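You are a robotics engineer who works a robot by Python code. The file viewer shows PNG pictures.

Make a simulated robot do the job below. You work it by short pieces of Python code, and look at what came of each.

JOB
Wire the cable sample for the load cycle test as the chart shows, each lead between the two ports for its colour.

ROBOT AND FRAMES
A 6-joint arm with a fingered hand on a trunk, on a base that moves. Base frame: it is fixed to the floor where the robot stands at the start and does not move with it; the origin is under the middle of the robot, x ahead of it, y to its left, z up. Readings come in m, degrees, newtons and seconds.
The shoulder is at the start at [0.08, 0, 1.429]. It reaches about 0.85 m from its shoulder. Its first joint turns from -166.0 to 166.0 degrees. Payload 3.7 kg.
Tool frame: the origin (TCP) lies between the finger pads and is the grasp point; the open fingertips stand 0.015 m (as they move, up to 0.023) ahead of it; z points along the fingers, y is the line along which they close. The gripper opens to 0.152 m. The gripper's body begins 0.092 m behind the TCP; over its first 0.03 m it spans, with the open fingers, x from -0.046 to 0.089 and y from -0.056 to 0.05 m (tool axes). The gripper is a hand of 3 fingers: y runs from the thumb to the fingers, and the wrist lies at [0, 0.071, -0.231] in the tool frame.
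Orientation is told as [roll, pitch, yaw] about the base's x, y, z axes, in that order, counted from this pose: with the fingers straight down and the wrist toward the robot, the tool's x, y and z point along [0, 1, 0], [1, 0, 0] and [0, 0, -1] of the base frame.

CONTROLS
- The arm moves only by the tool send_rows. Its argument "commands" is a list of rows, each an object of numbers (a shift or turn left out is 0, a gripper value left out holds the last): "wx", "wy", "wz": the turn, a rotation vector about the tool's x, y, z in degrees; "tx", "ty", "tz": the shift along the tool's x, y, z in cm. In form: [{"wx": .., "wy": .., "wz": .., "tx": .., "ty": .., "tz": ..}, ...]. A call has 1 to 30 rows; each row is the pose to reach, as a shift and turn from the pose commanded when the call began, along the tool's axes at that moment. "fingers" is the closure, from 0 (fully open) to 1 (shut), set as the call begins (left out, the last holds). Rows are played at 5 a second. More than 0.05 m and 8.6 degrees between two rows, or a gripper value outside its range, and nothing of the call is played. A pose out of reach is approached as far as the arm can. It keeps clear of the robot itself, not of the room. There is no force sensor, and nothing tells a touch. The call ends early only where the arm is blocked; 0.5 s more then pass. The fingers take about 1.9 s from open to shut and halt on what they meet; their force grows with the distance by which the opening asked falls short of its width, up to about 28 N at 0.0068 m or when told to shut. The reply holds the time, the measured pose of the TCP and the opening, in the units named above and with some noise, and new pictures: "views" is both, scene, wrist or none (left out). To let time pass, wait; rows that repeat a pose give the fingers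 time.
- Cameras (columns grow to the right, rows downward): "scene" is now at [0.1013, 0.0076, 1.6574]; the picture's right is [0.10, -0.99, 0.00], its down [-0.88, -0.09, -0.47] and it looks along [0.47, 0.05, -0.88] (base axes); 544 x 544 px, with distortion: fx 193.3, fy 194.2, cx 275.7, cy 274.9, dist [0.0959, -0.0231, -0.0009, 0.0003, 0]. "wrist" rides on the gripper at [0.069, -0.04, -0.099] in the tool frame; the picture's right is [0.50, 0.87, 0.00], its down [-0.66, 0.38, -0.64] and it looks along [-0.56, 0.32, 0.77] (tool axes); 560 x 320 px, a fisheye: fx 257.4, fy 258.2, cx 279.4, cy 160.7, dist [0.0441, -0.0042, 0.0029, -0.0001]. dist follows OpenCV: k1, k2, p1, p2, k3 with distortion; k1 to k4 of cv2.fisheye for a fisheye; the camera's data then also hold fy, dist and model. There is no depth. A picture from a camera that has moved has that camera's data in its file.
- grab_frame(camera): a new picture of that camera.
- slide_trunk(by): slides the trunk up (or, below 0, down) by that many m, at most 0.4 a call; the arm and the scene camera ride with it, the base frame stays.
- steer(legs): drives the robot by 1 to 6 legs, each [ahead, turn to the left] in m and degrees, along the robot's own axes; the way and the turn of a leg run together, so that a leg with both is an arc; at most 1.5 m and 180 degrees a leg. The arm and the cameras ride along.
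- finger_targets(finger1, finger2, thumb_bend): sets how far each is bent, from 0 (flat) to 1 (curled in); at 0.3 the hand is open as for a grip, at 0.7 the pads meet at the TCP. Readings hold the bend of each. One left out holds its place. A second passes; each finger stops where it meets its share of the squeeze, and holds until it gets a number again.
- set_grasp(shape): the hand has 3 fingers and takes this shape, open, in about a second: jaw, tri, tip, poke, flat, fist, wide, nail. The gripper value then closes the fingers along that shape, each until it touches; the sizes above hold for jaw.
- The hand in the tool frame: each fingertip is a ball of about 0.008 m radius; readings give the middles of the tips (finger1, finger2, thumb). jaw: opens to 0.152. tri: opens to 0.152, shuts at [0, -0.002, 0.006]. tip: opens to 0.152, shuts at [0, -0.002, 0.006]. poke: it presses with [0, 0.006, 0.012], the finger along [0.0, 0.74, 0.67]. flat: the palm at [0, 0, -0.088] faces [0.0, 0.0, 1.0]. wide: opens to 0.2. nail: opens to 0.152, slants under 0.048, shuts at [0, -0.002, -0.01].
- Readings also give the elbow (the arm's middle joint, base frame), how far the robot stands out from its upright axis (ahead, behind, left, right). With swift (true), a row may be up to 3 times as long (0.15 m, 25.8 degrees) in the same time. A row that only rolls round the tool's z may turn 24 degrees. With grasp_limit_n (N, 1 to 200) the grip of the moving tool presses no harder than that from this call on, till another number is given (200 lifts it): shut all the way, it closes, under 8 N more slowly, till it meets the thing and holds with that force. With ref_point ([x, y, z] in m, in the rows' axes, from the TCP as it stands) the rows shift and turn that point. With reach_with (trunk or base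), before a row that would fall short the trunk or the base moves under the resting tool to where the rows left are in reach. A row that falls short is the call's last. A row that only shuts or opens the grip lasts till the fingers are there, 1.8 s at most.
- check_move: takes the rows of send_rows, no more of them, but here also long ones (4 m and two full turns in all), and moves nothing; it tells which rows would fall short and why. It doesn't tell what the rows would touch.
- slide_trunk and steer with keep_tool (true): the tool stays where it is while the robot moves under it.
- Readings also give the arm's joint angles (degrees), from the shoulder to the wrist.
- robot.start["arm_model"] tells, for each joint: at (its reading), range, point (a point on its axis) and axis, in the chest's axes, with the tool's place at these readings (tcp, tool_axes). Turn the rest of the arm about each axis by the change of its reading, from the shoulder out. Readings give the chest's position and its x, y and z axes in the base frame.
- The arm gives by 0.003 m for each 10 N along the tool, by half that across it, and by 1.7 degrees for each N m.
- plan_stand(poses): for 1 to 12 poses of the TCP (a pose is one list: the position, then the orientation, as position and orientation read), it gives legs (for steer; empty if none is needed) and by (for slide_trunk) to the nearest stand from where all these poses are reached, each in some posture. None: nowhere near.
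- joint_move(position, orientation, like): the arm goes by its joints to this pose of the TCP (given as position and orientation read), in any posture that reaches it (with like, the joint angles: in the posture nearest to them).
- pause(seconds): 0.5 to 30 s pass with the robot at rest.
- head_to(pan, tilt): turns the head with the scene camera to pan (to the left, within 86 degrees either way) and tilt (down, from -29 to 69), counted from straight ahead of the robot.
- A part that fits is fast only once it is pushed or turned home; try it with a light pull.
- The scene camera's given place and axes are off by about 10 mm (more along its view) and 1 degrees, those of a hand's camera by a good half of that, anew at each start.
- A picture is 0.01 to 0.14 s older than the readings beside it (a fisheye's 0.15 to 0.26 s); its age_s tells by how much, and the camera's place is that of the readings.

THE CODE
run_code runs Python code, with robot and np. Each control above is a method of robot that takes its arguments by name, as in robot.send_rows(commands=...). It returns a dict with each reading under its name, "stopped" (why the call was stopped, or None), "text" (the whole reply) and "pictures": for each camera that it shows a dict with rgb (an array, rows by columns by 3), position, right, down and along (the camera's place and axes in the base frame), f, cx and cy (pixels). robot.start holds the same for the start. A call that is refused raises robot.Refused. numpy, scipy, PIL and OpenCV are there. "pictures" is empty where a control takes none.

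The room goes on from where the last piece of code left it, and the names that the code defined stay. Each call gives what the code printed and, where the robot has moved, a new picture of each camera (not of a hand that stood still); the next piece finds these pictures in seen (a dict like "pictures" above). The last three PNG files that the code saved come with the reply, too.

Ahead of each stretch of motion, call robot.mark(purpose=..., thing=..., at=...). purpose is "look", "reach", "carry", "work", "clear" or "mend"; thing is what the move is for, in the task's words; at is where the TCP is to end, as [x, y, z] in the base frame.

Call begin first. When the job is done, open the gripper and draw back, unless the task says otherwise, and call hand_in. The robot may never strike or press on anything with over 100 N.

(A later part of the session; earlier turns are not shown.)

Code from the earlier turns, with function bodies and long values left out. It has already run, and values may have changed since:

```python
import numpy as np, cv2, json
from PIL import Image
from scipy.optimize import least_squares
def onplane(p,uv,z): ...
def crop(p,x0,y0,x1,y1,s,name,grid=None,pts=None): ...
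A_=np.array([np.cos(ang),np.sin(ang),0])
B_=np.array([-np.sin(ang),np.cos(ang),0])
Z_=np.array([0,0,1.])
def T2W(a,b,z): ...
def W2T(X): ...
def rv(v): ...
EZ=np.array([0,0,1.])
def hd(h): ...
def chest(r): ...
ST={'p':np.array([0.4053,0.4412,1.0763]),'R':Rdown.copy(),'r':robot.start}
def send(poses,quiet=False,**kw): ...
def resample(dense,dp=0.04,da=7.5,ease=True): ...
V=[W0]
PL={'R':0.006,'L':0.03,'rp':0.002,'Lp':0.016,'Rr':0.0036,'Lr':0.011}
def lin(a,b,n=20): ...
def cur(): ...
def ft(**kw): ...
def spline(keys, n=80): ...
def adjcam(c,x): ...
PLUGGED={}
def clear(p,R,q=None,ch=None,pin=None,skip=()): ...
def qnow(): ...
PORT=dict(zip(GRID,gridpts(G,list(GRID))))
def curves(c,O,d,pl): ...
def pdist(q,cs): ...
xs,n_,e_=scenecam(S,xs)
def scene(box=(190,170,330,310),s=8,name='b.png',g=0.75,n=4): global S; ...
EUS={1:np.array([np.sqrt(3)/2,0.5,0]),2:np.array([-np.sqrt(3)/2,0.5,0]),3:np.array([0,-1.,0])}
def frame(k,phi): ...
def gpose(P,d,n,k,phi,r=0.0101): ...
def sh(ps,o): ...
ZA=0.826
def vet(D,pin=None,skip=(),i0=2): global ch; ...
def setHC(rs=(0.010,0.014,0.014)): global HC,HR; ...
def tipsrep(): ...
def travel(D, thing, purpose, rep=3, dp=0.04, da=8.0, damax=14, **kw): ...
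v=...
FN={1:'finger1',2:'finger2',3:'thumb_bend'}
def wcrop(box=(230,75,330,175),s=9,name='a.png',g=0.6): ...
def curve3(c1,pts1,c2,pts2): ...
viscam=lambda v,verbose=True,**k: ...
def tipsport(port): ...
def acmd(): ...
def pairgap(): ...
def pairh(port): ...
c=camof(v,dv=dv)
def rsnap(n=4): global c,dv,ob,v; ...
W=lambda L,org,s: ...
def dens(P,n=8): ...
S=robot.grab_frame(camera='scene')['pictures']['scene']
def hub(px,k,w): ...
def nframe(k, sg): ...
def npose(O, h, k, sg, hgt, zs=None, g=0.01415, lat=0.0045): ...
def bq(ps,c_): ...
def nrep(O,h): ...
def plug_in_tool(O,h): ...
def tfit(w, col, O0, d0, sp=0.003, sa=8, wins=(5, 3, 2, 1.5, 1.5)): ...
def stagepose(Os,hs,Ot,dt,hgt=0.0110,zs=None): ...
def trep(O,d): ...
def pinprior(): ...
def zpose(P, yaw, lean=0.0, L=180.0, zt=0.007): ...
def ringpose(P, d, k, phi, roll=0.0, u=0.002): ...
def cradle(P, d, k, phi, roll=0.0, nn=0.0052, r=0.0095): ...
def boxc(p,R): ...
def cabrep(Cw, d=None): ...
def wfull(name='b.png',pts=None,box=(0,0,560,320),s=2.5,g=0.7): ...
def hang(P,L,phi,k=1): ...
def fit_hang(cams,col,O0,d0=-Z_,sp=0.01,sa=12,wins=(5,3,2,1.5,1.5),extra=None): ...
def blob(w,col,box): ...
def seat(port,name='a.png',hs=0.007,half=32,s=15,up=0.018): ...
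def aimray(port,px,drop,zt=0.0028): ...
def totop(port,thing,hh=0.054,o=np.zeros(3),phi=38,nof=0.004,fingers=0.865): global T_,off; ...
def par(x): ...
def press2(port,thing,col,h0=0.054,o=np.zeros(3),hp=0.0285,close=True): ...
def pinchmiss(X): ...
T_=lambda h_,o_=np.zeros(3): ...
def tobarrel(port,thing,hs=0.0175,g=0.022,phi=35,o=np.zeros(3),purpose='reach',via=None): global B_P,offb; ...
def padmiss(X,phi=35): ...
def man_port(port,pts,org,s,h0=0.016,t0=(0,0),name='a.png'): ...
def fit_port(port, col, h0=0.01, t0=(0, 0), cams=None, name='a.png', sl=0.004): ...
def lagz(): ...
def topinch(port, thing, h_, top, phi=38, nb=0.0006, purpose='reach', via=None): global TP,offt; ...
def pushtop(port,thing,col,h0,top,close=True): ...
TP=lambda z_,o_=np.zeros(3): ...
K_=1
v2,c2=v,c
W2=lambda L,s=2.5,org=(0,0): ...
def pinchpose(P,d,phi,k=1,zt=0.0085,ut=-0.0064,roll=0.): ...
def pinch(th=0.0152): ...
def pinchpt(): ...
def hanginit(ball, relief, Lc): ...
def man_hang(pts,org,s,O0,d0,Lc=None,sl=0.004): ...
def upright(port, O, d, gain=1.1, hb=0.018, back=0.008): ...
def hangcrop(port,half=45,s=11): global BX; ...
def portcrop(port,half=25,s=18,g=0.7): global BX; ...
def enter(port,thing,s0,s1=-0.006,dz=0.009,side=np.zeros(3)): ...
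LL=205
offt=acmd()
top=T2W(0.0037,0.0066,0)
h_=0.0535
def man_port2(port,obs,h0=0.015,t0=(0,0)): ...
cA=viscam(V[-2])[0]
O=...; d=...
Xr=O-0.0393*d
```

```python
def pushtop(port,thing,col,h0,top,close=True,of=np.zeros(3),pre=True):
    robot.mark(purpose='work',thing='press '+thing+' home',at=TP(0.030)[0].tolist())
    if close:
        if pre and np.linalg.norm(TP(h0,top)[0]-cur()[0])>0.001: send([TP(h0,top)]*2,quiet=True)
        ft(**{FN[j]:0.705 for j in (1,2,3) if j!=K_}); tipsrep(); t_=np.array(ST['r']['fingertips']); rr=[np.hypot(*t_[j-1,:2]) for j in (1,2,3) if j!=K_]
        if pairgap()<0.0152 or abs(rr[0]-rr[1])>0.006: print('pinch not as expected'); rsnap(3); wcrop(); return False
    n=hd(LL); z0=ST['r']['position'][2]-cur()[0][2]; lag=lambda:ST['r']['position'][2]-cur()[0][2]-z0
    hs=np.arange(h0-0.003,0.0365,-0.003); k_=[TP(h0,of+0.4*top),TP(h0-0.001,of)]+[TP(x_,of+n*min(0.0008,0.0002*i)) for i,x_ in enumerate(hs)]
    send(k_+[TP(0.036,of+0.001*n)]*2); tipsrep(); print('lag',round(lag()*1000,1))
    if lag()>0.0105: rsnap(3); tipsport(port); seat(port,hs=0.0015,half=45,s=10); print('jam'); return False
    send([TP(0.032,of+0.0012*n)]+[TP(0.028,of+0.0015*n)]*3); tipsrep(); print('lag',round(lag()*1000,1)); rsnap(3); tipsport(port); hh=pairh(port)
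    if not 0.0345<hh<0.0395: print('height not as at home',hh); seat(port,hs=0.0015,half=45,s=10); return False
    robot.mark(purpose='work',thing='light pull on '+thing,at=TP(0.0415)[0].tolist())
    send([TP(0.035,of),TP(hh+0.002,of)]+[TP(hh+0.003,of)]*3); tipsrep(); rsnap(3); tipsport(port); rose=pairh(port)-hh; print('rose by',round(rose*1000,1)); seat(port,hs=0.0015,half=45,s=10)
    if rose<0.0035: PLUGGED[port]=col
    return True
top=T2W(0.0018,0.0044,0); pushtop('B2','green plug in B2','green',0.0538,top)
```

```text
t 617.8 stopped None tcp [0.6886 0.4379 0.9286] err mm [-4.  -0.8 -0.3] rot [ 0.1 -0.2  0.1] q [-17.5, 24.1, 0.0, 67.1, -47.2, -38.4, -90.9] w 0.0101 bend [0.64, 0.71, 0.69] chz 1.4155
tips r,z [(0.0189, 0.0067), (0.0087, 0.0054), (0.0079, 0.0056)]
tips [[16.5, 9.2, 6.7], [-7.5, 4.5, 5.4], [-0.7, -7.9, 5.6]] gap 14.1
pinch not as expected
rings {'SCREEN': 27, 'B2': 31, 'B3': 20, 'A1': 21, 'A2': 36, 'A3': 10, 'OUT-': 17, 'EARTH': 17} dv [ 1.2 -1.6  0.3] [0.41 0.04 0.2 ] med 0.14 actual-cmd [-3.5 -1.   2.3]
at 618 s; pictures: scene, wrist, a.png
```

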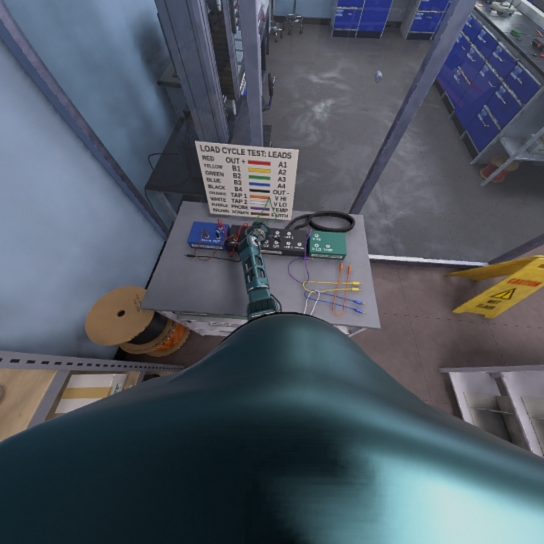

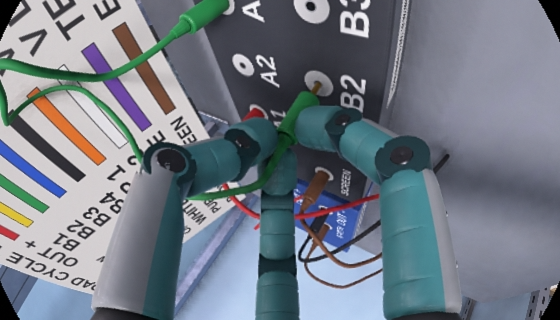

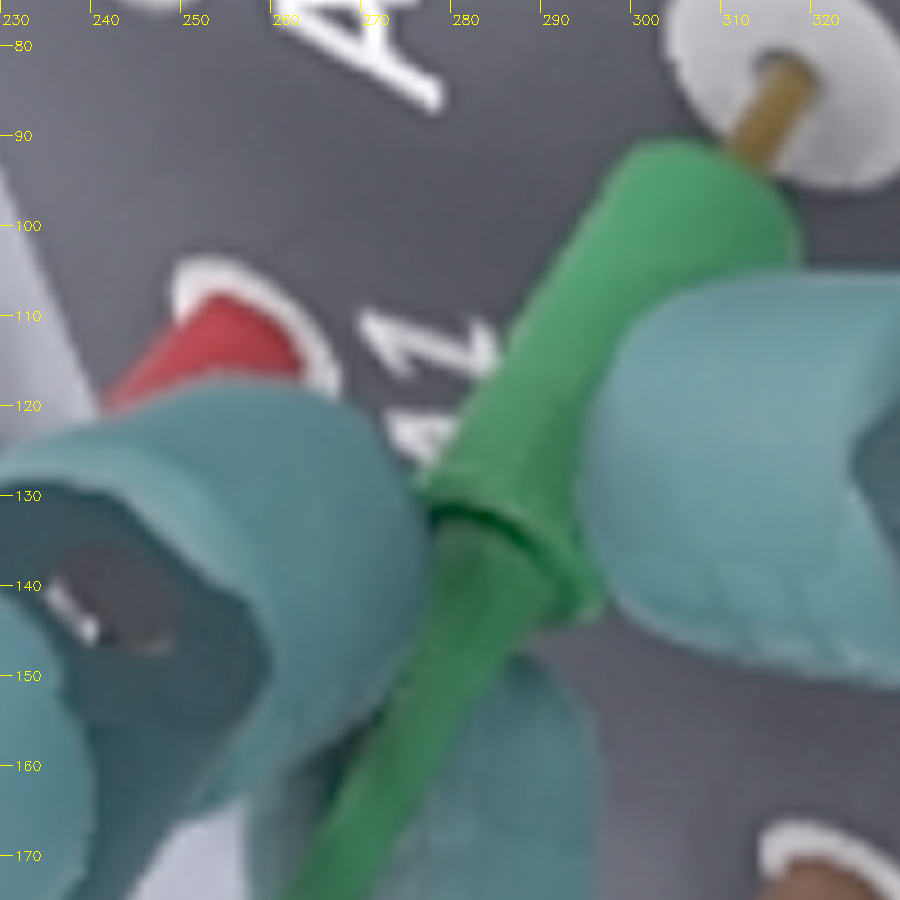

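```python
O,d=man_port('B2',{'side':[(440,445),(500,355),(570,250),(600,605)],'front':[(660,140),(720,150),(780,195),(803,250)],'back':[(415,487),(440,468),(510,485),(570,545),(597,600)],'pin':[(735,125),(760,85),(785,145),(808,105)]},(230,75),9,h0=0.0147,t0=(0,2)); print(W2T(O-PORT['B2']),np.degrees(W2T(d)[:2])); Xr=O-0.0393*d; print(W2T(Xr-PORT['B2'])); pinchmiss(Xr); tipsport('B2')
```

```text
manfit [13.9 -2.9  3.  -0.4  0.1] sd [0.6 0.5 0.9 0.3 0.2] rms 0.44
[-0.0011  0.0006  0.0139] [ 2.9318 -2.9976]
[-0.0031  0.0027  0.0531]
point from the pads (side,n,down) mm [-0.3  5.8  1. ] px of pads [266.9 152.1] px of point [275.8 151.9]
tip centres rel port [[-17.5, -4.8, 41.2], [-5.2, 9.8, 56.5], [1.2, -2.9, 56.6]] pair mid [-2.   3.4 56.6]
at 618 s; pictures: a.png
```

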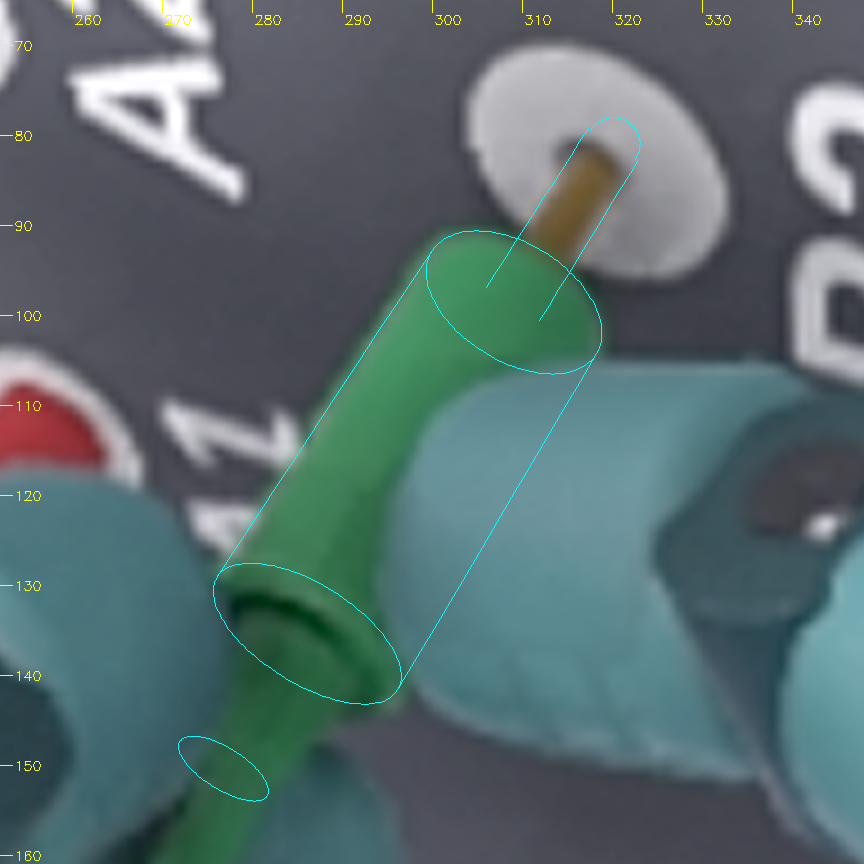

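```python
def setTP(port,nb=-0.0008,phi=38):
    global TP
    TP=lambda z_,o_=np.zeros(3):sh(gpose(PORT[port]+z_*Z_+o_-nb*hd(LL),-Z_,hd(LL),K_,phi,0.0105),offt)
setTP('B2'); top=T2W(0.0,0.0035,0); h_=0.0555; tg=TP(h_,top)
robot.mark(purpose='mend',thing='top of green plug in B2',at=tg[0].tolist()); send([cur(),tg,tg,tg],fingers=0.865); rsnap(4); wcrop((240,70,340,170),10,'a.png')
```

```text
t 618.9 stopped None tcp [0.686  0.4383 0.9312] err mm [-3.5  1.1  0.6] rot [ 0.2 -0.3  0.1] q [-17.4, 23.4, 0.0, 68.7, -46.4, -38.8, -91.8] w 0.0214 bend [0.65, 0.64, 0.64] chz 1.4155
rings {'SCREEN': 27, 'B2': 34, 'B3': 19, 'A1': 26, 'A2': 36, 'A3': 10, 'OUT-': 19, 'EARTH': 13} dv [-1.2 -0.6  2. ] [ 0.25 -0.08  0.29] med 0.13 actual-cmd [-3.4 -0.5  2.9]
at 619 s; pictures: scene, wrist, a.png
```

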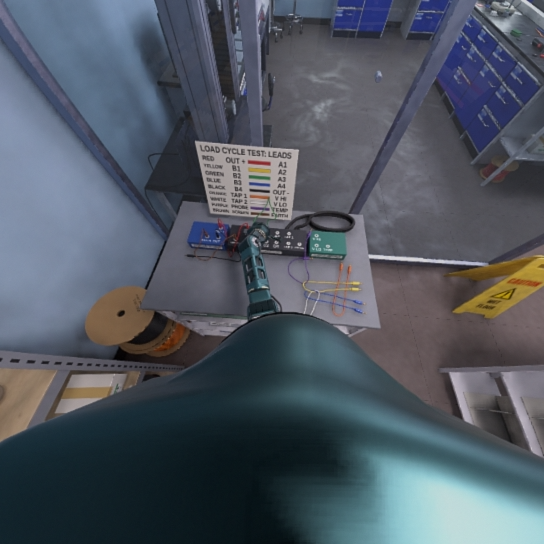

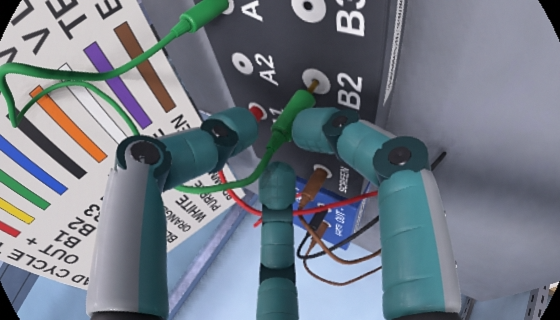

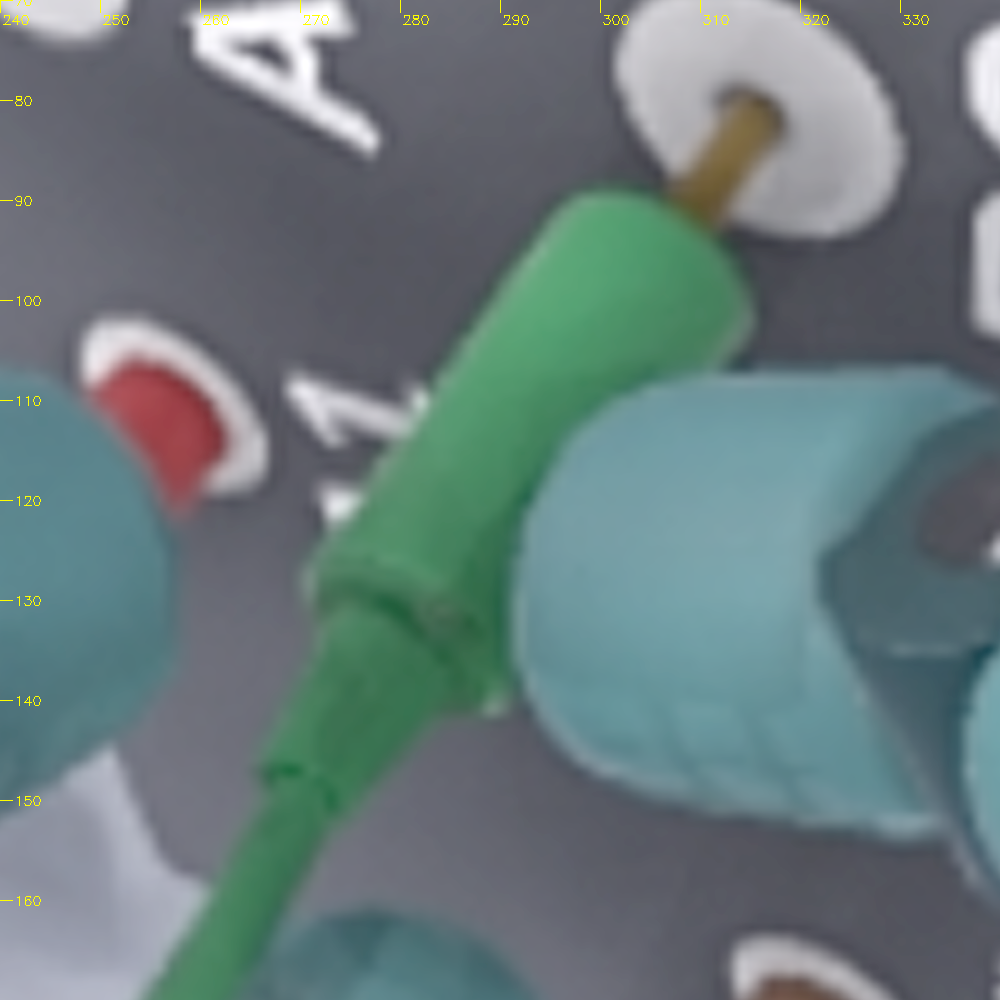

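```python
O,d=man_port('B2',{'side':[(360,497),(440,385),(520,268),(735,345)],'front':[(600,189),(665,202),(725,250),(752,310)],'back':[(306,585),(335,548),(400,560),(470,615),(503,700)],'rel':[(260,772),(295,770),(338,812)]},(240,70),10,h0=0.0147,t0=(0,3)); print(W2T(O-PORT['B2']),np.degrees(W2T(d)[:2])); Xr=O-0.0408*d; print(W2T(Xr-PORT['B2'])); pinchmiss(Xr); tipsport('B2')
```

```text
manfit [15.1 -0.9  3.4 -0.8 -0.1] sd [0.4 0.6 0.9 0.3 0.2] rms 0.57
[-0.0009  0.0005  0.0151] [ 0.8978 -3.403 ]
[-0.0015  0.0029  0.0558]
point from the pads (side,n,down) mm [0.5 1.2 0.6] px of pads [266.9 152.1] px of point [268.5 150.8]
tip centres rel port [[-20.2, -5.2, 44.3], [-6.9, 19.2, 61.3], [6.5, -11.6, 62.1]] pair mid [-0.2  3.8 61.7]
at 619 s; pictures: a.png
```

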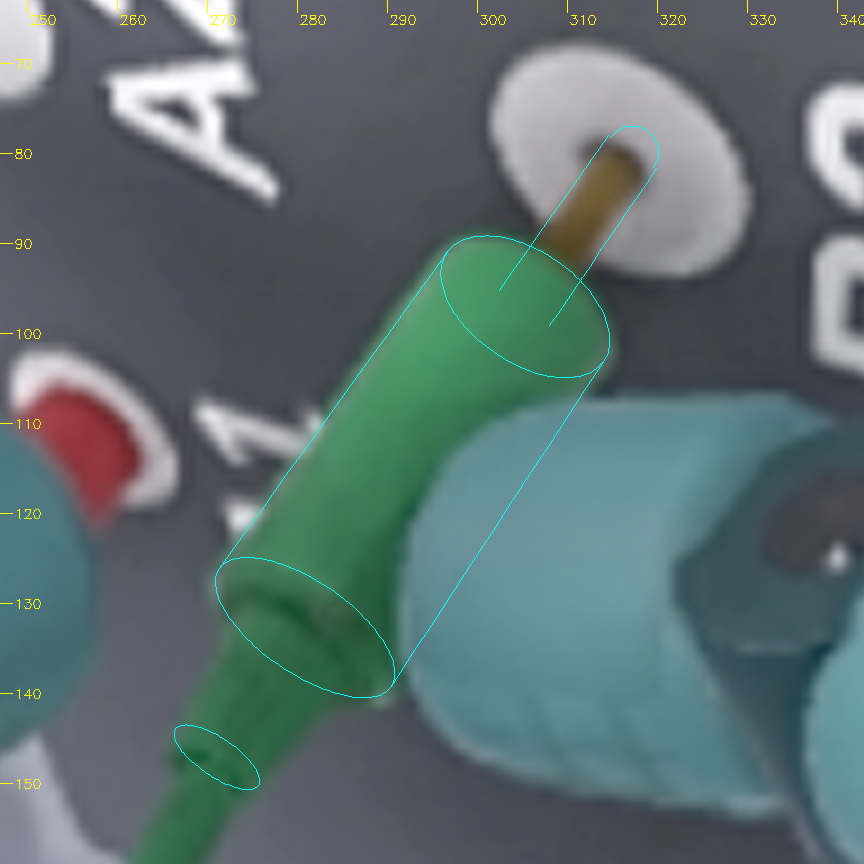

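```python
top=T2W(-0.0020,0.0027,0); pushtop('B2','green plug in B2','green',0.0555,top,of=0.0004*hd(LL))
```

```text
t 620.7 stopped None tcp [0.6842 0.4379 0.9318] err mm [-3.3  1.5  1.2] rot [ 0.2 -0.3  0.1] q [-17.3, 23.0, 0.0, 69.4, -46.1, -39.0, -92.2] w 0.01 bend [0.65, 0.69, 0.69] chz 1.4155
tips r,z [(0.018, 0.0064), (0.0095, 0.0066), (0.0086, 0.0064)]
tips [[15.5, 9.2, 6.4], [-8.5, 4.2, 6.6], [-0.3, -8.6, 6.4]] gap 15.2
t 623.2 stopped None tcp [0.6857 0.4336 0.9164] err mm [-2.6  0.5  5.3] rot [ 0.2 -0.7  0.3] q [-16.9, 23.6, 0.0, 64.8, -50.1, -35.8, -87.3] w 0.0101 bend [0.65, 0.68, 0.7] chz 1.4168
tips [[15.5, 9.2, 6.4], [-9.8, 6.2, 6.4], [-0.3, -10.2, 8.6]] gap 19.1
lag 4.1
t 624.5 stopped None tcp [0.6849 0.4346 0.9111] err mm [-2.9  1.7  8. ] rot [ 0.4 -0.9  0.1] q [-16.9, 23.7, 0.0, 63.0, -52.2, -34.6, -84.6] w 0.01 bend [0.65, 0.68, 0.69] chz 1.4163
tips [[15.5, 9.2, 6.4], [-9.8, 6.2, 6.4], [0.1, -10.2, 6.2]] gap 19.2
lag 6.8
rings {'SCREEN': 27, 'B1': 26, 'B2': 17, 'B3': 36, 'A2': 36, 'A3': 27, 'OUT-': 16, 'EARTH': 6} dv [-1.2 -1.6  1.3] [0.32 0.02 0.21] med 0.17 actual-cmd [-2.5 -0.6  9.9]
tip centres rel port [[-20.9, -9.5, 23.7], [-8.7, 7.4, 38.4], [-0.9, -10.1, 38.3]] pair mid [-4.8 -1.3 38.4]
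t 625.6 stopped None tcp [0.6851 0.4332 0.9144] err mm [-4.1 -0.3 -2.1] rot [0.1 0.2 0.1] q [-16.9, 23.5, 0.0, 65.0, -49.1, -36.3, -88.4] w 0.0097 bend [0.65, 0.68, 0.7] chz 1.4158
tips [[15.5, 9.2, 6.4], [-9.1, 5.9, 6.4], [0.2, -10.5, 7.1]] gap 18.9
rings {'SCREEN': 27, 'B1': 25, 'B2': 17, 'B3': 36, 'A2': 36, 'A3': 26, 'OUT-': 14, 'EARTH': 9} dv [-1.2 -2.5  0.7] [0.28 0.06 0.28] med 0.17 actual-cmd [-3.7 -1.8 -1.3]
tip centres rel port [[-20.9, -10.2, 26.1], [-8.5, 6.0, 40.2], [-0.0, -10.8, 39.7]] pair mid [-4.3 -2.4 39.9]
rose by 1.6
at 626 s; pictures: scene, wrist, a.png
```

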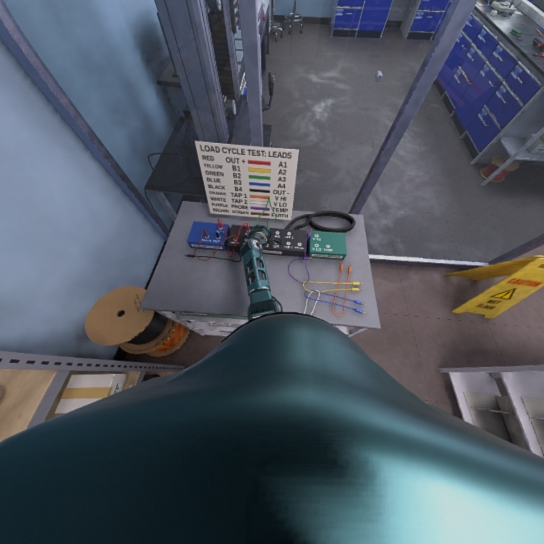

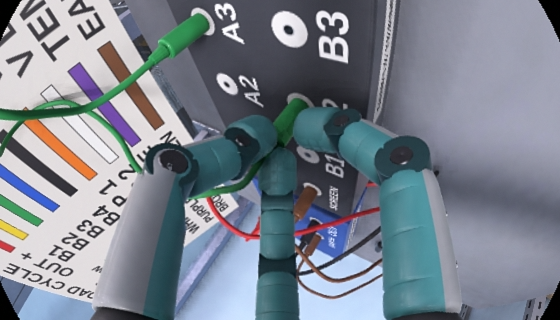

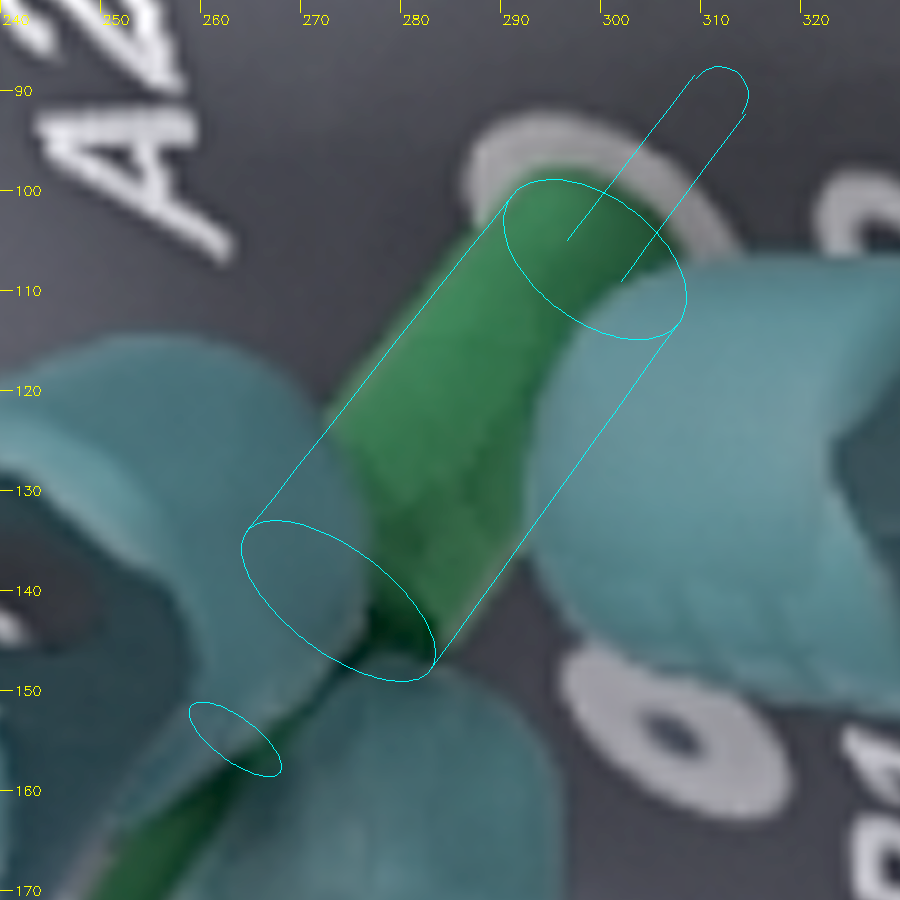

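```python
print(PLUGGED, len(V))
for i in range(len(V)-20,len(V)): print(i,W2T(V[i]['cmd'][0]).round(3))
scene((175,205,265,285),11,'b.png',n=8); Sc=adjcam(S,xs)
def vcrop(vv,box,s,name,g=0.7):
    o=crop(vv,*box,s,None,20); Image.fromarray((255*(o/255.)**g).astype(np.uint8)).save(name)
vcrop(v2,(220,140,440,320),5,'a.png')
```

```text
{'OUT+': 'red', 'A1': 'red', 'SCREEN': 'brown', 'OUT-': 'black', 'EARTH': 'brown', 'A3': 'green', 'B2': 'green'} 233
213 [0.751 0.384 0.903]
214 [0.753 0.385 0.915]
215 [0.753 0.385 0.915]
216 [0.72  0.373 0.937]
217 [0.605 0.428 0.899]
218 [0.606 0.425 0.846]
219 [0.606 0.425 0.846]
220 [0.691 0.436 1.019]
221 [0.691 0.436 1.019]
222 [0.687 0.433 1.004]
223 [0.681 0.423 0.994]
224 [0.688 0.431 0.974]
225 [0.693 0.445 0.976]
226 [0.702 0.453 0.976]
227 [0.693 0.437 0.956]
228 [0.694 0.442 0.929]
229 [0.693 0.439 0.929]
230 [0.69  0.437 0.931]
231 [0.688 0.433 0.903]
232 [0.689 0.434 0.916]
at 626 s; pictures: b.png, a.png
```

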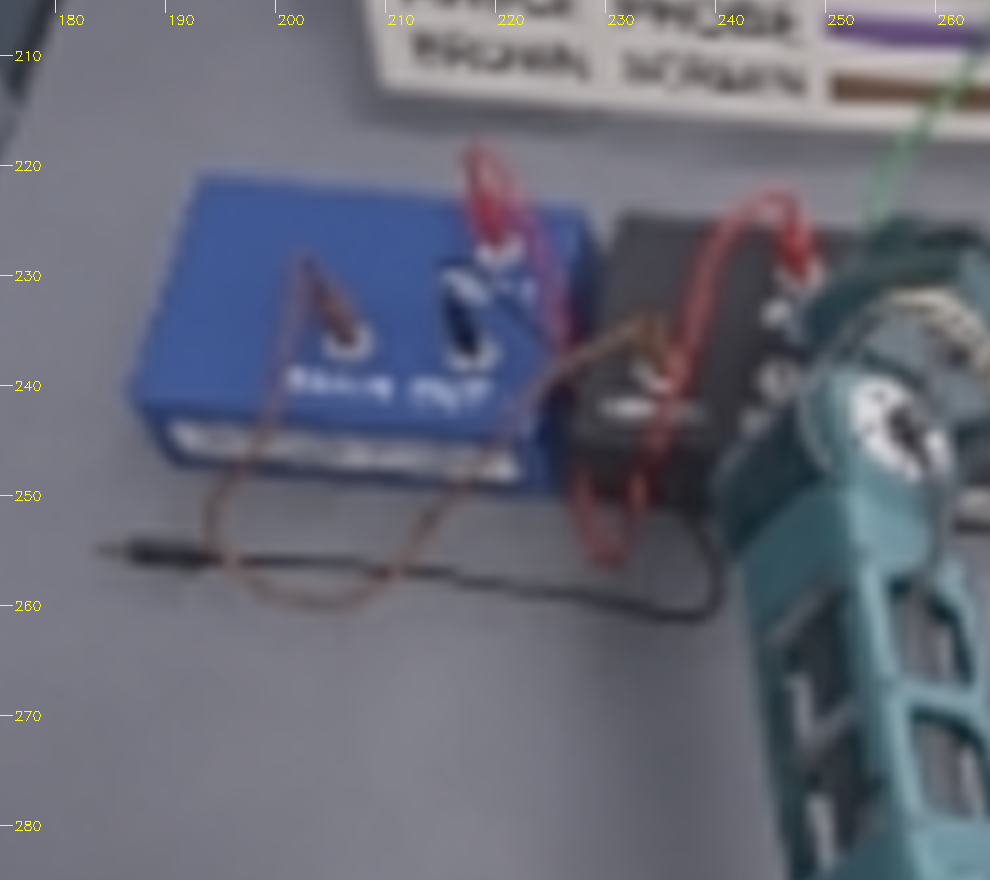

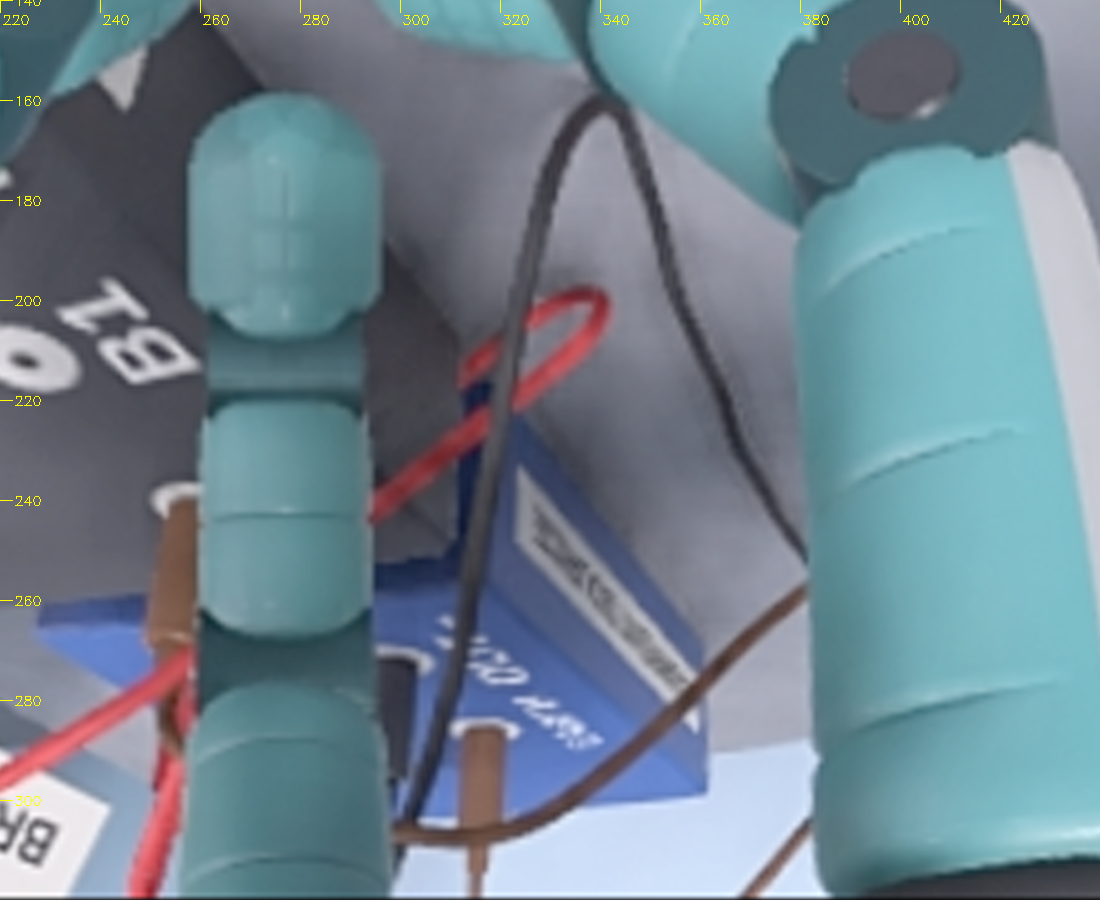

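```python
cH=viscam(V[220])[0]
pa=W([(410,820),(445,720),(475,570),(500,420),(525,280),(550,170),(575,120),(603,103)],(220,140),5); pf=W([(603,103),(630,140),(660,240),(700,350),(750,470),(800,550)],(220,140),5)
ha=W2([(1112,472),(1180,438),(1250,395),(1320,348),(1380,312),(1398,308)]); hf=W2([(1398,308),(1390,330),(1330,390),(1270,470),(1230,525),(1205,560)])
sb=W([(480,290),(540,345),(620,430),(690,510),(715,560),(715,600),(690,617),(600,603),(450,575),(220,553)],(175,205),11)
print(np.c_[curve3(c2,pa,cH,ha),curve3(c2,pa,Sc,sb)].round(3)); print(np.c_[curve3(c2,pf,cH,hf),curve3(c2,pf,Sc,sb)].round(3))
print(W2T(onplane(Sc,np.array(W([(100,549),(128,550),(180,552)],(175,205),11)),ZA)).round(3))
print(W2T(onplane(Sc,np.array(W([(215,540),(250,590),(320,606),(400,578),(605,565)],(175,205),11)),ZA)).round(3))
br=W([(400,830),(490,833),(580,790),(680,705),(800,595)],(220,140),5); sbr=W([(650,322),(570,360),(520,420),(470,490),(400,578),(320,606),(250,590)],(175,205),11); print(curve3(c2,br,Sc,sbr).round(3))
rd=W([(380,505),(470,430),(560,365),(603,310)],(220,140),5); srd=W([(780,205),(720,240),(680,370),(645,470),(625,545),(605,565)],(175,205),11); print(curve3(c2,rd,Sc,srd).round(3))
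```

```text
rings {'SCREEN': 28, 'B1': 36, 'B2': 36, 'A1': 26, 'A2': 14, 'OUT-': 16, 'OUT+': 7} dv [-0.8 -1.  -1.1] [ 0.23 -0.03  0.31] med 0.1 actual-cmd [-4.3  0.1  1. ]
[[ 0.64   0.535  0.94  11.904  0.661  0.577  0.928  0.043]
 [ 0.647  0.56   0.915  0.109  0.645  0.556  0.917  0.054]
 [ 0.633  0.539  0.897  0.06   0.631  0.535  0.899  0.001]
 [ 0.623  0.524  0.879  0.162  0.62   0.518  0.883  0.011]
 [ 0.614  0.512  0.861  0.112  0.752  0.845  0.579  0.002]
 [ 0.605  0.501  0.849  0.233  0.641  0.594  0.757  0.021]
 [ 0.601  0.501  0.839  0.059  0.603  0.508  0.833  0.016]
 [ 0.6    0.514  0.824  0.078  0.602  0.522  0.815  0.139]]
[[0.598 0.51  0.828 0.014 0.602 0.522 0.815 0.139]
 [0.597 0.522 0.827 0.04  0.595 0.513 0.835 0.03 ]
 [0.602 0.553 0.825 0.058 0.588 0.5   0.871 0.017]
 [0.604 0.59  0.828 0.12  0.607 0.6   0.82  0.001]
 [0.605 0.635 0.834 0.121 0.609 0.657 0.821 0.019]
 [0.604 0.689 0.831 0.077 0.604 0.693 0.829 0.002]]
[[0.602 0.786 0.826]
 [0.603 0.773 0.826]
 [0.605 0.751 0.826]]
[[0.613 0.737 0.826]
 [0.589 0.715 0.826]
 [0.584 0.683 0.826]
 [0.602 0.652 0.826]
 [0.62  0.562 0.826]]
[[0.653 0.558 0.935 0.055]
 [0.64  0.567 0.934 0.001]
 [0.629 0.579 0.924 0.091]
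 [0.615 0.596 0.904 0.013]
 [0.594 0.624 0.873 0.041]]
[[0.65  0.535 0.884 0.056]
 [0.637 0.542 0.867 0.01 ]
 [0.621 0.547 0.854 0.01 ]
 [0.616 0.559 0.834 0.011]]
at 626 s; pictures: none, as the robot has not moved
```

```python
Cb=np.array([T2W(*x) for x in [(0.661,0.577,0.928),(0.646,0.558,0.916),(0.632,0.537,0.898),(0.622,0.522,0.880),(0.614,0.512,0.862),(0.605,0.501,0.849),(0.601,0.501,0.838),(0.600,0.512,0.826)]])
def hookpose(P,L,lean,deep=0.008,k=1):
    # hand z down, wrist leaning toward heading L, single finger toward L; cable point P lies 'deep' inside the pair's pads
    n=hd(L); R=np.array([np.cross(n,-Z_),n,-Z_]).T@frame(k,lean).T
    return R
setHC((0.018,0.018,0.018)); ch=chest(ST['r']); Pk=T2W(0.613,0.5105,0.860)
for L in (205,220,233):
  for lean in (5,15,25):
    R=hookpose(Pk,L,lean); p=Pk-R@(0.001*EUS[1]-0.001*EZ); cl=clear(p,R); print(L,lean,bq((p,R),ch),cl['box'],cl['table'])
for L in (230,250,270):
  for lean in (10,30,45): print(L,lean,[bq(hang(T2W(*P),L,lean),ch) for P in [(0.6,0.45,0.95),(0.60,0.29,1.0),(0.698,0.345,1.0),(0.698,0.338,0.91)]])
```

```text
205 5 (15, [17, -53, -88]) (-4, 14) (19, 0)
205 15 (44, [46, -56, -91]) (-3, 14) (16, 0)
205 25 (54, [56, -51, -83]) (-1, 14) (14, 0)
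220 5 (35, [37, -50, -113]) (-8, 14) (19, 0)
220 15 (51, [53, -46, -111]) (-7, 14) (16, 0)
220 25 (59, [61, -38, -105]) (-6, 14) (14, 0)
233 5 (40, [43, -45, -132]) (-10, 14) (19, 0)
233 15 (39, [56, -39, -133]) (-9, 14) (16, 0)
233 25 (40, [62, -30, -132]) (-8, 14) (14, 0)
230 10 [(25, [86, -67, -147]), (3, [99, -77, -169]), (10, [68, -63, -162]), (10, [49, -44, -162])]
230 30 [(26, [95, -48, -146]), (0, [103, -62, -172]), (7, [79, -50, -165]), (6, [60, 32, 5])]
230 45 [(21, [94, -29, -151]), (5, [100, 50, -1]), (17, [79, 38, 5]), (31, [56, 24, -27])]
250 10 [(0, [85, -64, -172]), (2, [95, -79, 170]), (0, [63, -63, 172]), (8, [43, -44, 164])]
250 30 [(4, [88, 51, 0]), (7, [92, -71, 165]), (8, [65, -56, 164]), (30, [40, -41, 142])]
250 45 [(13, [84, 42, -15]), (15, [85, -65, 157]), (20, [59, -51, 152]), None]
270 10 [(9, [80, -67, 163]), (22, [88, -85, 150]), (25, [53, -66, 147]), None]
270 30 [(18, [75, -62, 154]), (26, [76, -81, 146]), (35, [37, -63, 135]), None]
270 45 [(30, [65, -60, 142]), (32, [62, -80, 140]), None, None]
at 626 s; pictures: none, as the robot has not moved
```

```python
def hookp(P,k,head,lean,L,ut=0.001,zt=-0.001):
    # single finger k toward heading 'head', z down but the wrist leaning by 'lean' toward heading L; tool point (ut,zt) at P
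    n=hd(head); R=np.array([np.cross(n,-Z_),n,-Z_]).T@frame(k,0).T; R=rv(np.radians(lean)*np.cross(Z_,hd(L)))@R
    return P-R@(ut*EUS[k]+zt*EZ),R
Pk=T2W(0.620,0.5195,0.8755)
for head in (220,233):
  for lean,L in ((12,180),(20,180),(20,210),(28,200)):
    p,R=hookp(Pk,3,head,lean,L); cl=clear(p,R); print(head,lean,L,bq((p,R),ch),cl['box'],cl['plugs'])
for head in (240,260):
  for lean,L in ((20,180),(25,220),(38,240)): print(head,lean,L,[bq(hookp(T2W(*P),3,head,lean,L),ch) for P in [(0.6,0.45,0.95),(0.60,0.29,1.0),(0.698,0.345,1.0),(0.698,0.338,0.91)]])
print(qnow().round())
```

```text
220 12 180 None (-3, 7) (37, 10)
220 20 180 None (-1, 6) (40, 8)
220 20 210 None (-2, 7) (40, 8)
220 28 200 None (-2, 6) (42, 8)
233 12 180 None (-3, 7) (27, 10)
233 20 180 None (-2, 6) (33, 9)
233 20 210 None (-2, 6) (34, 8)
233 28 200 (17, [19, -81, -14]) (-2, 6) (37, 8)
240 20 180 [(2, [58, -113, -37]), (-3, [83, -118, -64]), (16, [32, -99, -44]), None]
240 25 220 [(4, [69, -111, -44]), (-3, [85, -118, -67]), (16, [42, -99, -54]), None]
240 38 240 [(9, [73, -106, -50]), (0, [82, -115, -70]), (20, [40, -95, -62]), None]
260 20 180 [(9, [63, -106, -55]), (8, [88, -107, -81]), (21, [46, -94, -64]), None]
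260 25 220 [(12, [75, -103, -61]), (7, [91, -108, -84]), (22, [54, -93, -71]), (22, [24, -70, -61])]
260 38 240 [(17, [80, -98, -65]), (9, [89, -106, -86]), (25, [54, -90, -77]), (14, [16, -61, -74])]
[-17.  24.   0.  65. -49. -36. -88.]
at 626 s; pictures: none, as the robot has not moved
```

```python
for P_ in ((0.620,0.5195,0.8755),(0.6165,0.515,0.8675)):
 for head in (205,215):
  for lean,L in ((15,180),(25,180),(25,205)):
    p,R=hookp(T2W(*P_),1,head,lean,L,ut=0.0,zt=0.0); cl=clear(p,R); print(P_,head,lean,L,bq((p,R),ch),cl['box'],cl['plugs'])
for head in (205,215):
  for lean,L in ((15,200),(28,205)): print(head,lean,L,[bq(hookp(T2W(*P),1,head,lean,L),ch) for P in [(0.6,0.47,0.96),(0.62,0.29,1.0),(0.698,0.345,1.0),(0.698,0.338,0.91)]])
```

```text
(0.62, 0.5195, 0.8755) 205 15 180 (37, [39, -60, -87]) (1, 13) (49, 14)
(0.62, 0.5195, 0.8755) 205 25 180 (44, [46, -59, -78]) (2, 12) (51, 14)
(0.62, 0.5195, 0.8755) 205 25 205 (55, [57, -53, -85]) (1, 13) (50, 12)
(0.62, 0.5195, 0.8755) 215 15 180 (44, [46, -55, -98]) (0, 13) (43, 14)
(0.62, 0.5195, 0.8755) 215 25 180 (49, [51, -53, -87]) (0, 12) (45, 14)
(0.62, 0.5195, 0.8755) 215 25 205 (58, [60, -46, -94]) (0, 12) (45, 14)
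(0.6165, 0.515, 0.8675) 205 15 180 (37, [39, -59, -87]) (0, 14) (52, 16)
(0.6165, 0.515, 0.8675) 205 25 180 (44, [46, -58, -76]) (3, 13) (57, 14)
(0.6165, 0.515, 0.8675) 205 25 205 (55, [57, -52, -84]) (0, 14) (51, 16)
(0.6165, 0.515, 0.8675) 215 15 180 (43, [45, -54, -98]) (-1, 13) (48, 16)
(0.6165, 0.515, 0.8675) 215 25 180 (48, [50, -52, -86]) (1, 13) (51, 14)
(0.6165, 0.515, 0.8675) 215 25 205 (57, [59, -45, -93]) (-1, 13) (51, 14)
205 15 200 [(40, [82, -75, -114]), (32, [96, -73, -140]), (42, [70, -65, -130]), (49, [51, -48, -119])]
205 28 205 [(51, [90, -64, -106]), (36, [102, -61, -136]), (47, [80, -55, -125]), (57, [62, -38, -115])]
215 15 200 [(46, [84, -69, -124]), (21, [97, -69, -151]), (31, [72, -61, -141]), (40, [54, -43, -132])]
215 28 205 [(55, [92, -57, -115]), (24, [103, -56, -148]), (34, [82, -50, -138]), (43, [63, -32, -129])]
at 626 s; pictures: none, as the robot has not moved
```

```python
Pk=T2W(0.624,0.525,0.883); hk=hookp(Pk,1,207,20,190,ut=0.0,zt=0.0); print(clear(*hk),bq(hk,ch))
p0,R0_=cur(); a0=(p0-0.002*Z_,R0_); a1=(p0+0.035*hd(195)+0.018*Z_,R0_); hv=(hk[0]+0.036*Z_-0.014*A_-0.008*B_,hk[1])
D=spline([a0,a1,(T2W(0.615,0.47,0.94),lin(a1,hv,3)[1][1]),hv]); vet(D,skip=('B2',))
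robot.mark(purpose='clear',thing='green plug seated in B2',at=a1[0].tolist()); send([a0],quiet=True); send([a0,a0],fingers=0.865,quiet=True)
travel(D,'black lead','reach',rep=2,dp=0.025); rsnap(4); v2,c2=v,c; wfull('a.png',pts=Cb)
```

```text
{'table': (39, 0), 'box': (0, 12), 'chart': (161, 16), 'plugs': (42, 14)} (47, [49, -57, -88])
q end [-33.  28.   0.  66. -49. -65. -99.] margin 50.0 min|q6| 36.0 {'table': (68, 0, 2), 'box': (15, 0, 2), 'chart': (106, 14, 2), 'plugs': (41, 14, 2)}
t 629.7 stopped None tcp [0.6062 0.5179 0.9184] err mm [-3.8  0.9 -0.6] rot [0.1 0.  0.3] q [-33.5, 27.6, 0.0, 67.7, -48.7, -65.4, -99.2] w 0.0212 bend [0.65, 0.64, 0.64] chz 1.416
rings {'SCREEN': 15, 'B1': 36, 'A1': 26, 'A2': 9, 'OUT-': 21, 'EARTH': 14} dv [ 1.3 -0.6  1.9] [ 0.01 -0.16 -0.03] med 0.11 actual-cmd [-2.1 -1.   3.9]
at 630 s; pictures: scene, wrist, a.png
```

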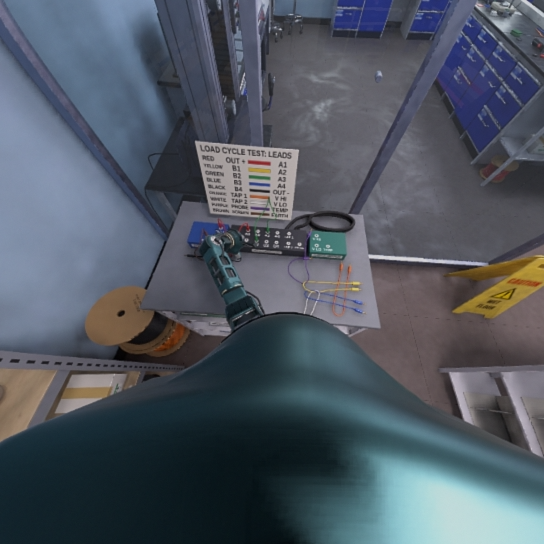

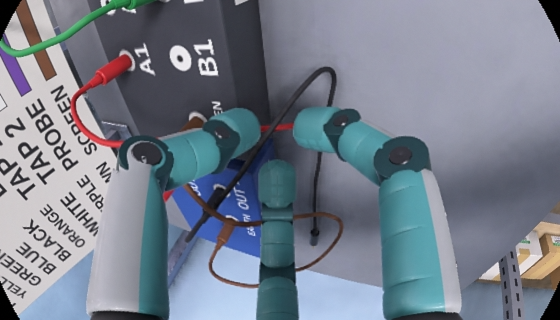

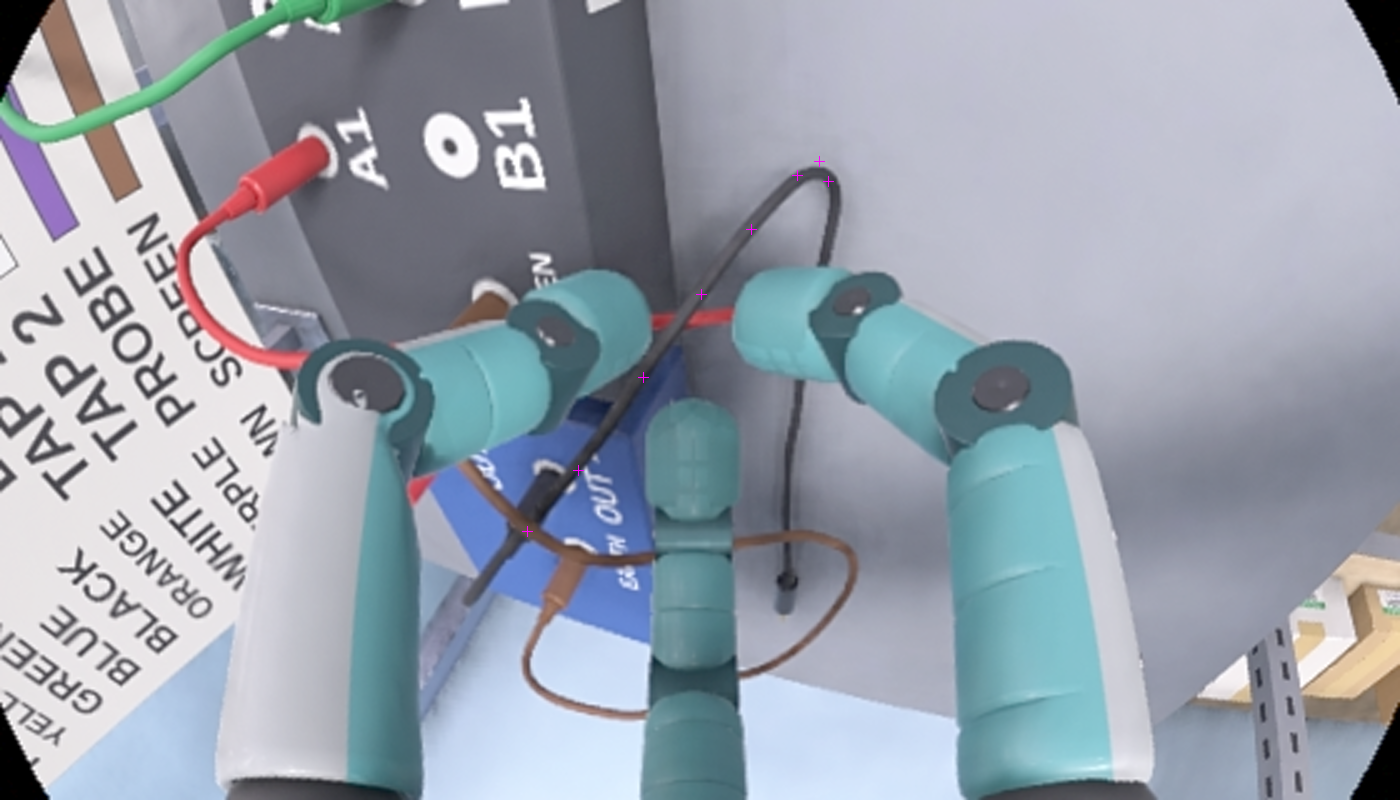

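```python
off=acmd(); tg=sh(hk,off); D=spline([cur(),(tg[0]+0.014*Z_-0.008*A_-0.004*B_,tg[1]),tg]); vet(D)
robot.mark(purpose='reach',thing='black lead',at=tg[0].tolist()); ft(finger1=0.58); send(resample(D,dp=0.012,da=5)+[tg]*2); rsnap(4); cabrep(Cb); wfull('a.png',pts=dens(Cb)[::20],box=(180,60,400,240),s=5)
```

```text
q end [-33.  35.   0.  46. -55. -56. -86.] margin 43.8 min|q6| 56.0 {'table': (35, 0, 77), 'box': (-4, 12, 78), 'chart': (159, 16, 77), 'plugs': (40, 14, 77)}
t 630.5 stopped None tcp [0.6066 0.518  0.9183] err mm [-3.4  1.  -0.7] rot [0.2 0.1 0.3] q [-33.5, 27.6, 0.0, 67.8, -48.6, -65.3, -99.2] w 0.0304 bend [0.57, 0.64, 0.64] chz 1.416
tips r,z [(0.032, 0.0061), (0.0195, 0.005), (0.0198, 0.0055)]
t 632.0 stopped None tcp [0.6219 0.5283 0.881 ] err mm [-4.2  2.2  1.9] rot [0.2 0.1 0.3] q [-33.4, 33.3, 0.0, 49.1, -54.2, -57.1, -87.7] w 0.0303 bend [0.57, 0.64, 0.64] chz 1.416
rings {'B1': 36, 'A1': 26, 'A2': 12, 'OUT-': 25, 'EARTH': 28, 'OUT+': 11} dv [ 0.4 -1.8  1.5] [0.04 0.06 0.18] med 0.13 actual-cmd [-3.3 -0.1  4.5]
cable from pair middle: side 0.4 above 9.0 | tip heights over table [47.6 60.6 63.6] dist [np.float64(15.8), np.float64(18.3), np.float64(19.0)]
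at 632 s; pictures: scene, wrist, a.png
```

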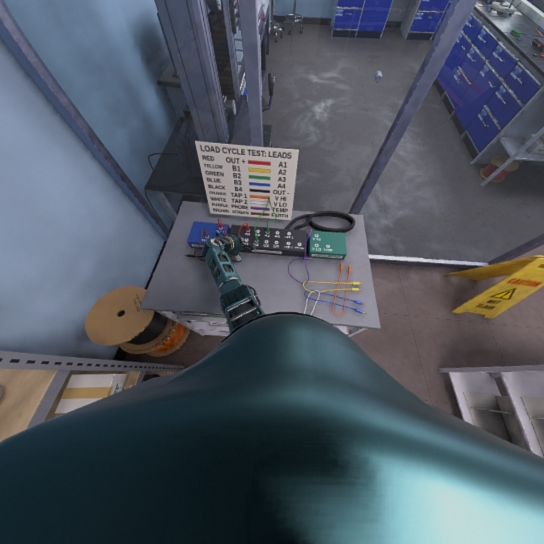

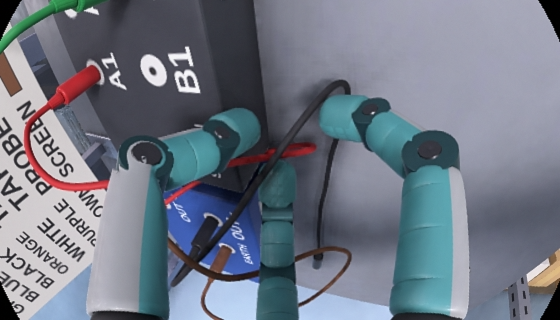

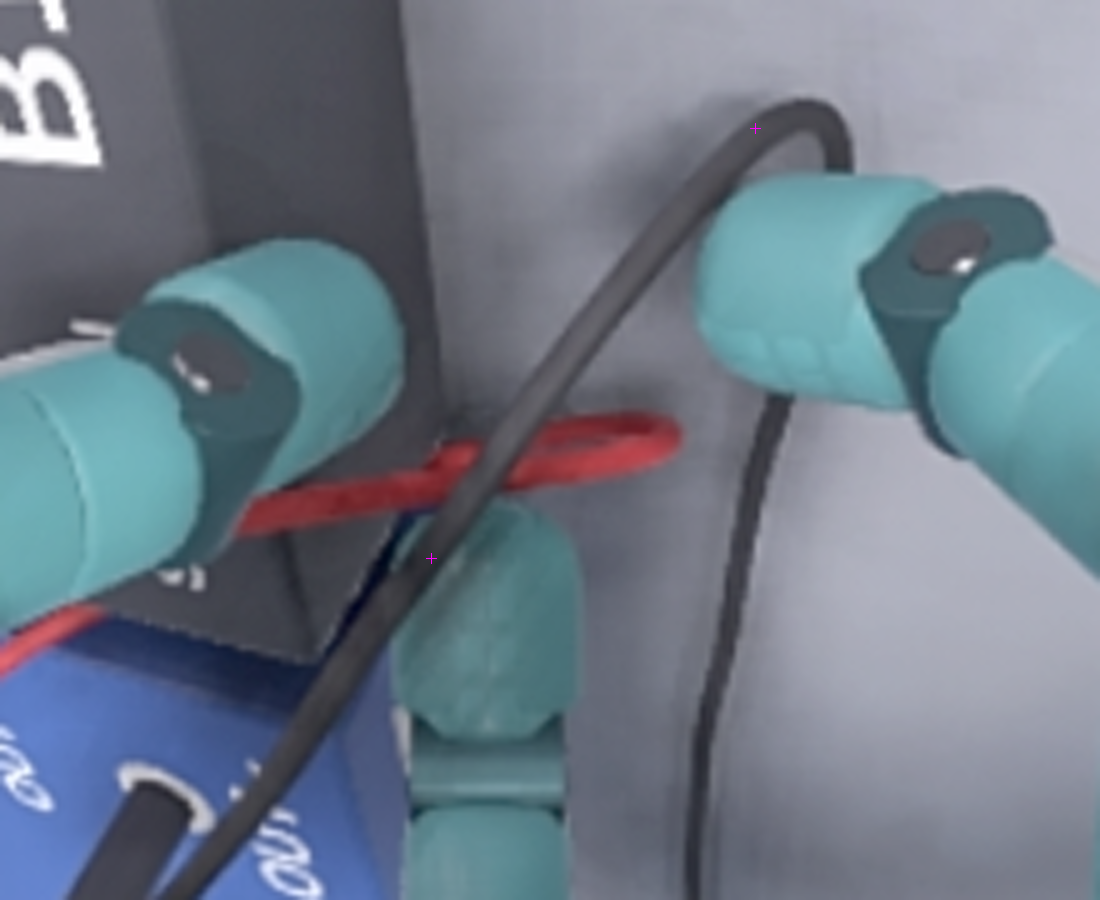

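```python
robot.mark(purpose='reach',thing='black lead',at=cur()[0].tolist()); ft(finger2=0.71,thumb_bend=0.705); tipsrep(); rsnap(3); wcrop(name='b.png')
HP=lambda P,head=215,lean=25,L=205:sh(hookp(T2W(*P),1,head,lean,L,ut=0.0,zt=0.0),off)
D=spline([cur(),HP((0.615,0.505,0.935),209,21,193),HP((0.61,0.44,0.985),213,24,200),HP((0.615,0.32,1.0))]); vet(D); print(pairgap())
if pairgap()<0.015:
    travel(D,'free black plug to B4','carry',rep=3,dp=0.018); tipsrep(); rsnap(4); wfull('a.png'); scene((190,190,310,290),8,'c.png')
```

```text
t 632.9 stopped None tcp [0.6217 0.5281 0.881 ] err mm [-4.3  2.1  1.9] rot [0.2 0.1 0.3] q [-33.4, 33.2, 0.0, 49.1, -54.2, -57.1, -87.7] w 0.0228 bend [0.57, 0.7, 0.7] chz 1.416
tips r,z [(0.032, 0.0061), (0.0086, 0.0064), (0.0088, 0.0058)]
tips [[28.3, 15.0, 6.1], [-7.3, 4.6, 6.4], [0.0, -8.8, 5.8]] gap 15.3
rings {'SCREEN': 14, 'B1': 36, 'A1': 26, 'A2': 11, 'OUT-': 24, 'EARTH': 25} dv [ 0.3 -2.   1.2] [0.07 0.01 0.17] med 0.12 actual-cmd [-3.6 -0.3  4.2]
q end [  -3.   16.    0.  102.  -13.  -60. -144.] margin 28.0 min|q6| 56.0 {'table': (40, 0, 2), 'box': (0, 12, 2), 'chart': (160, 16, 2), 'plugs': (41, 14, 2)}
0.015271214751944262
at 633 s; pictures: scene, wrist, b.png
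```

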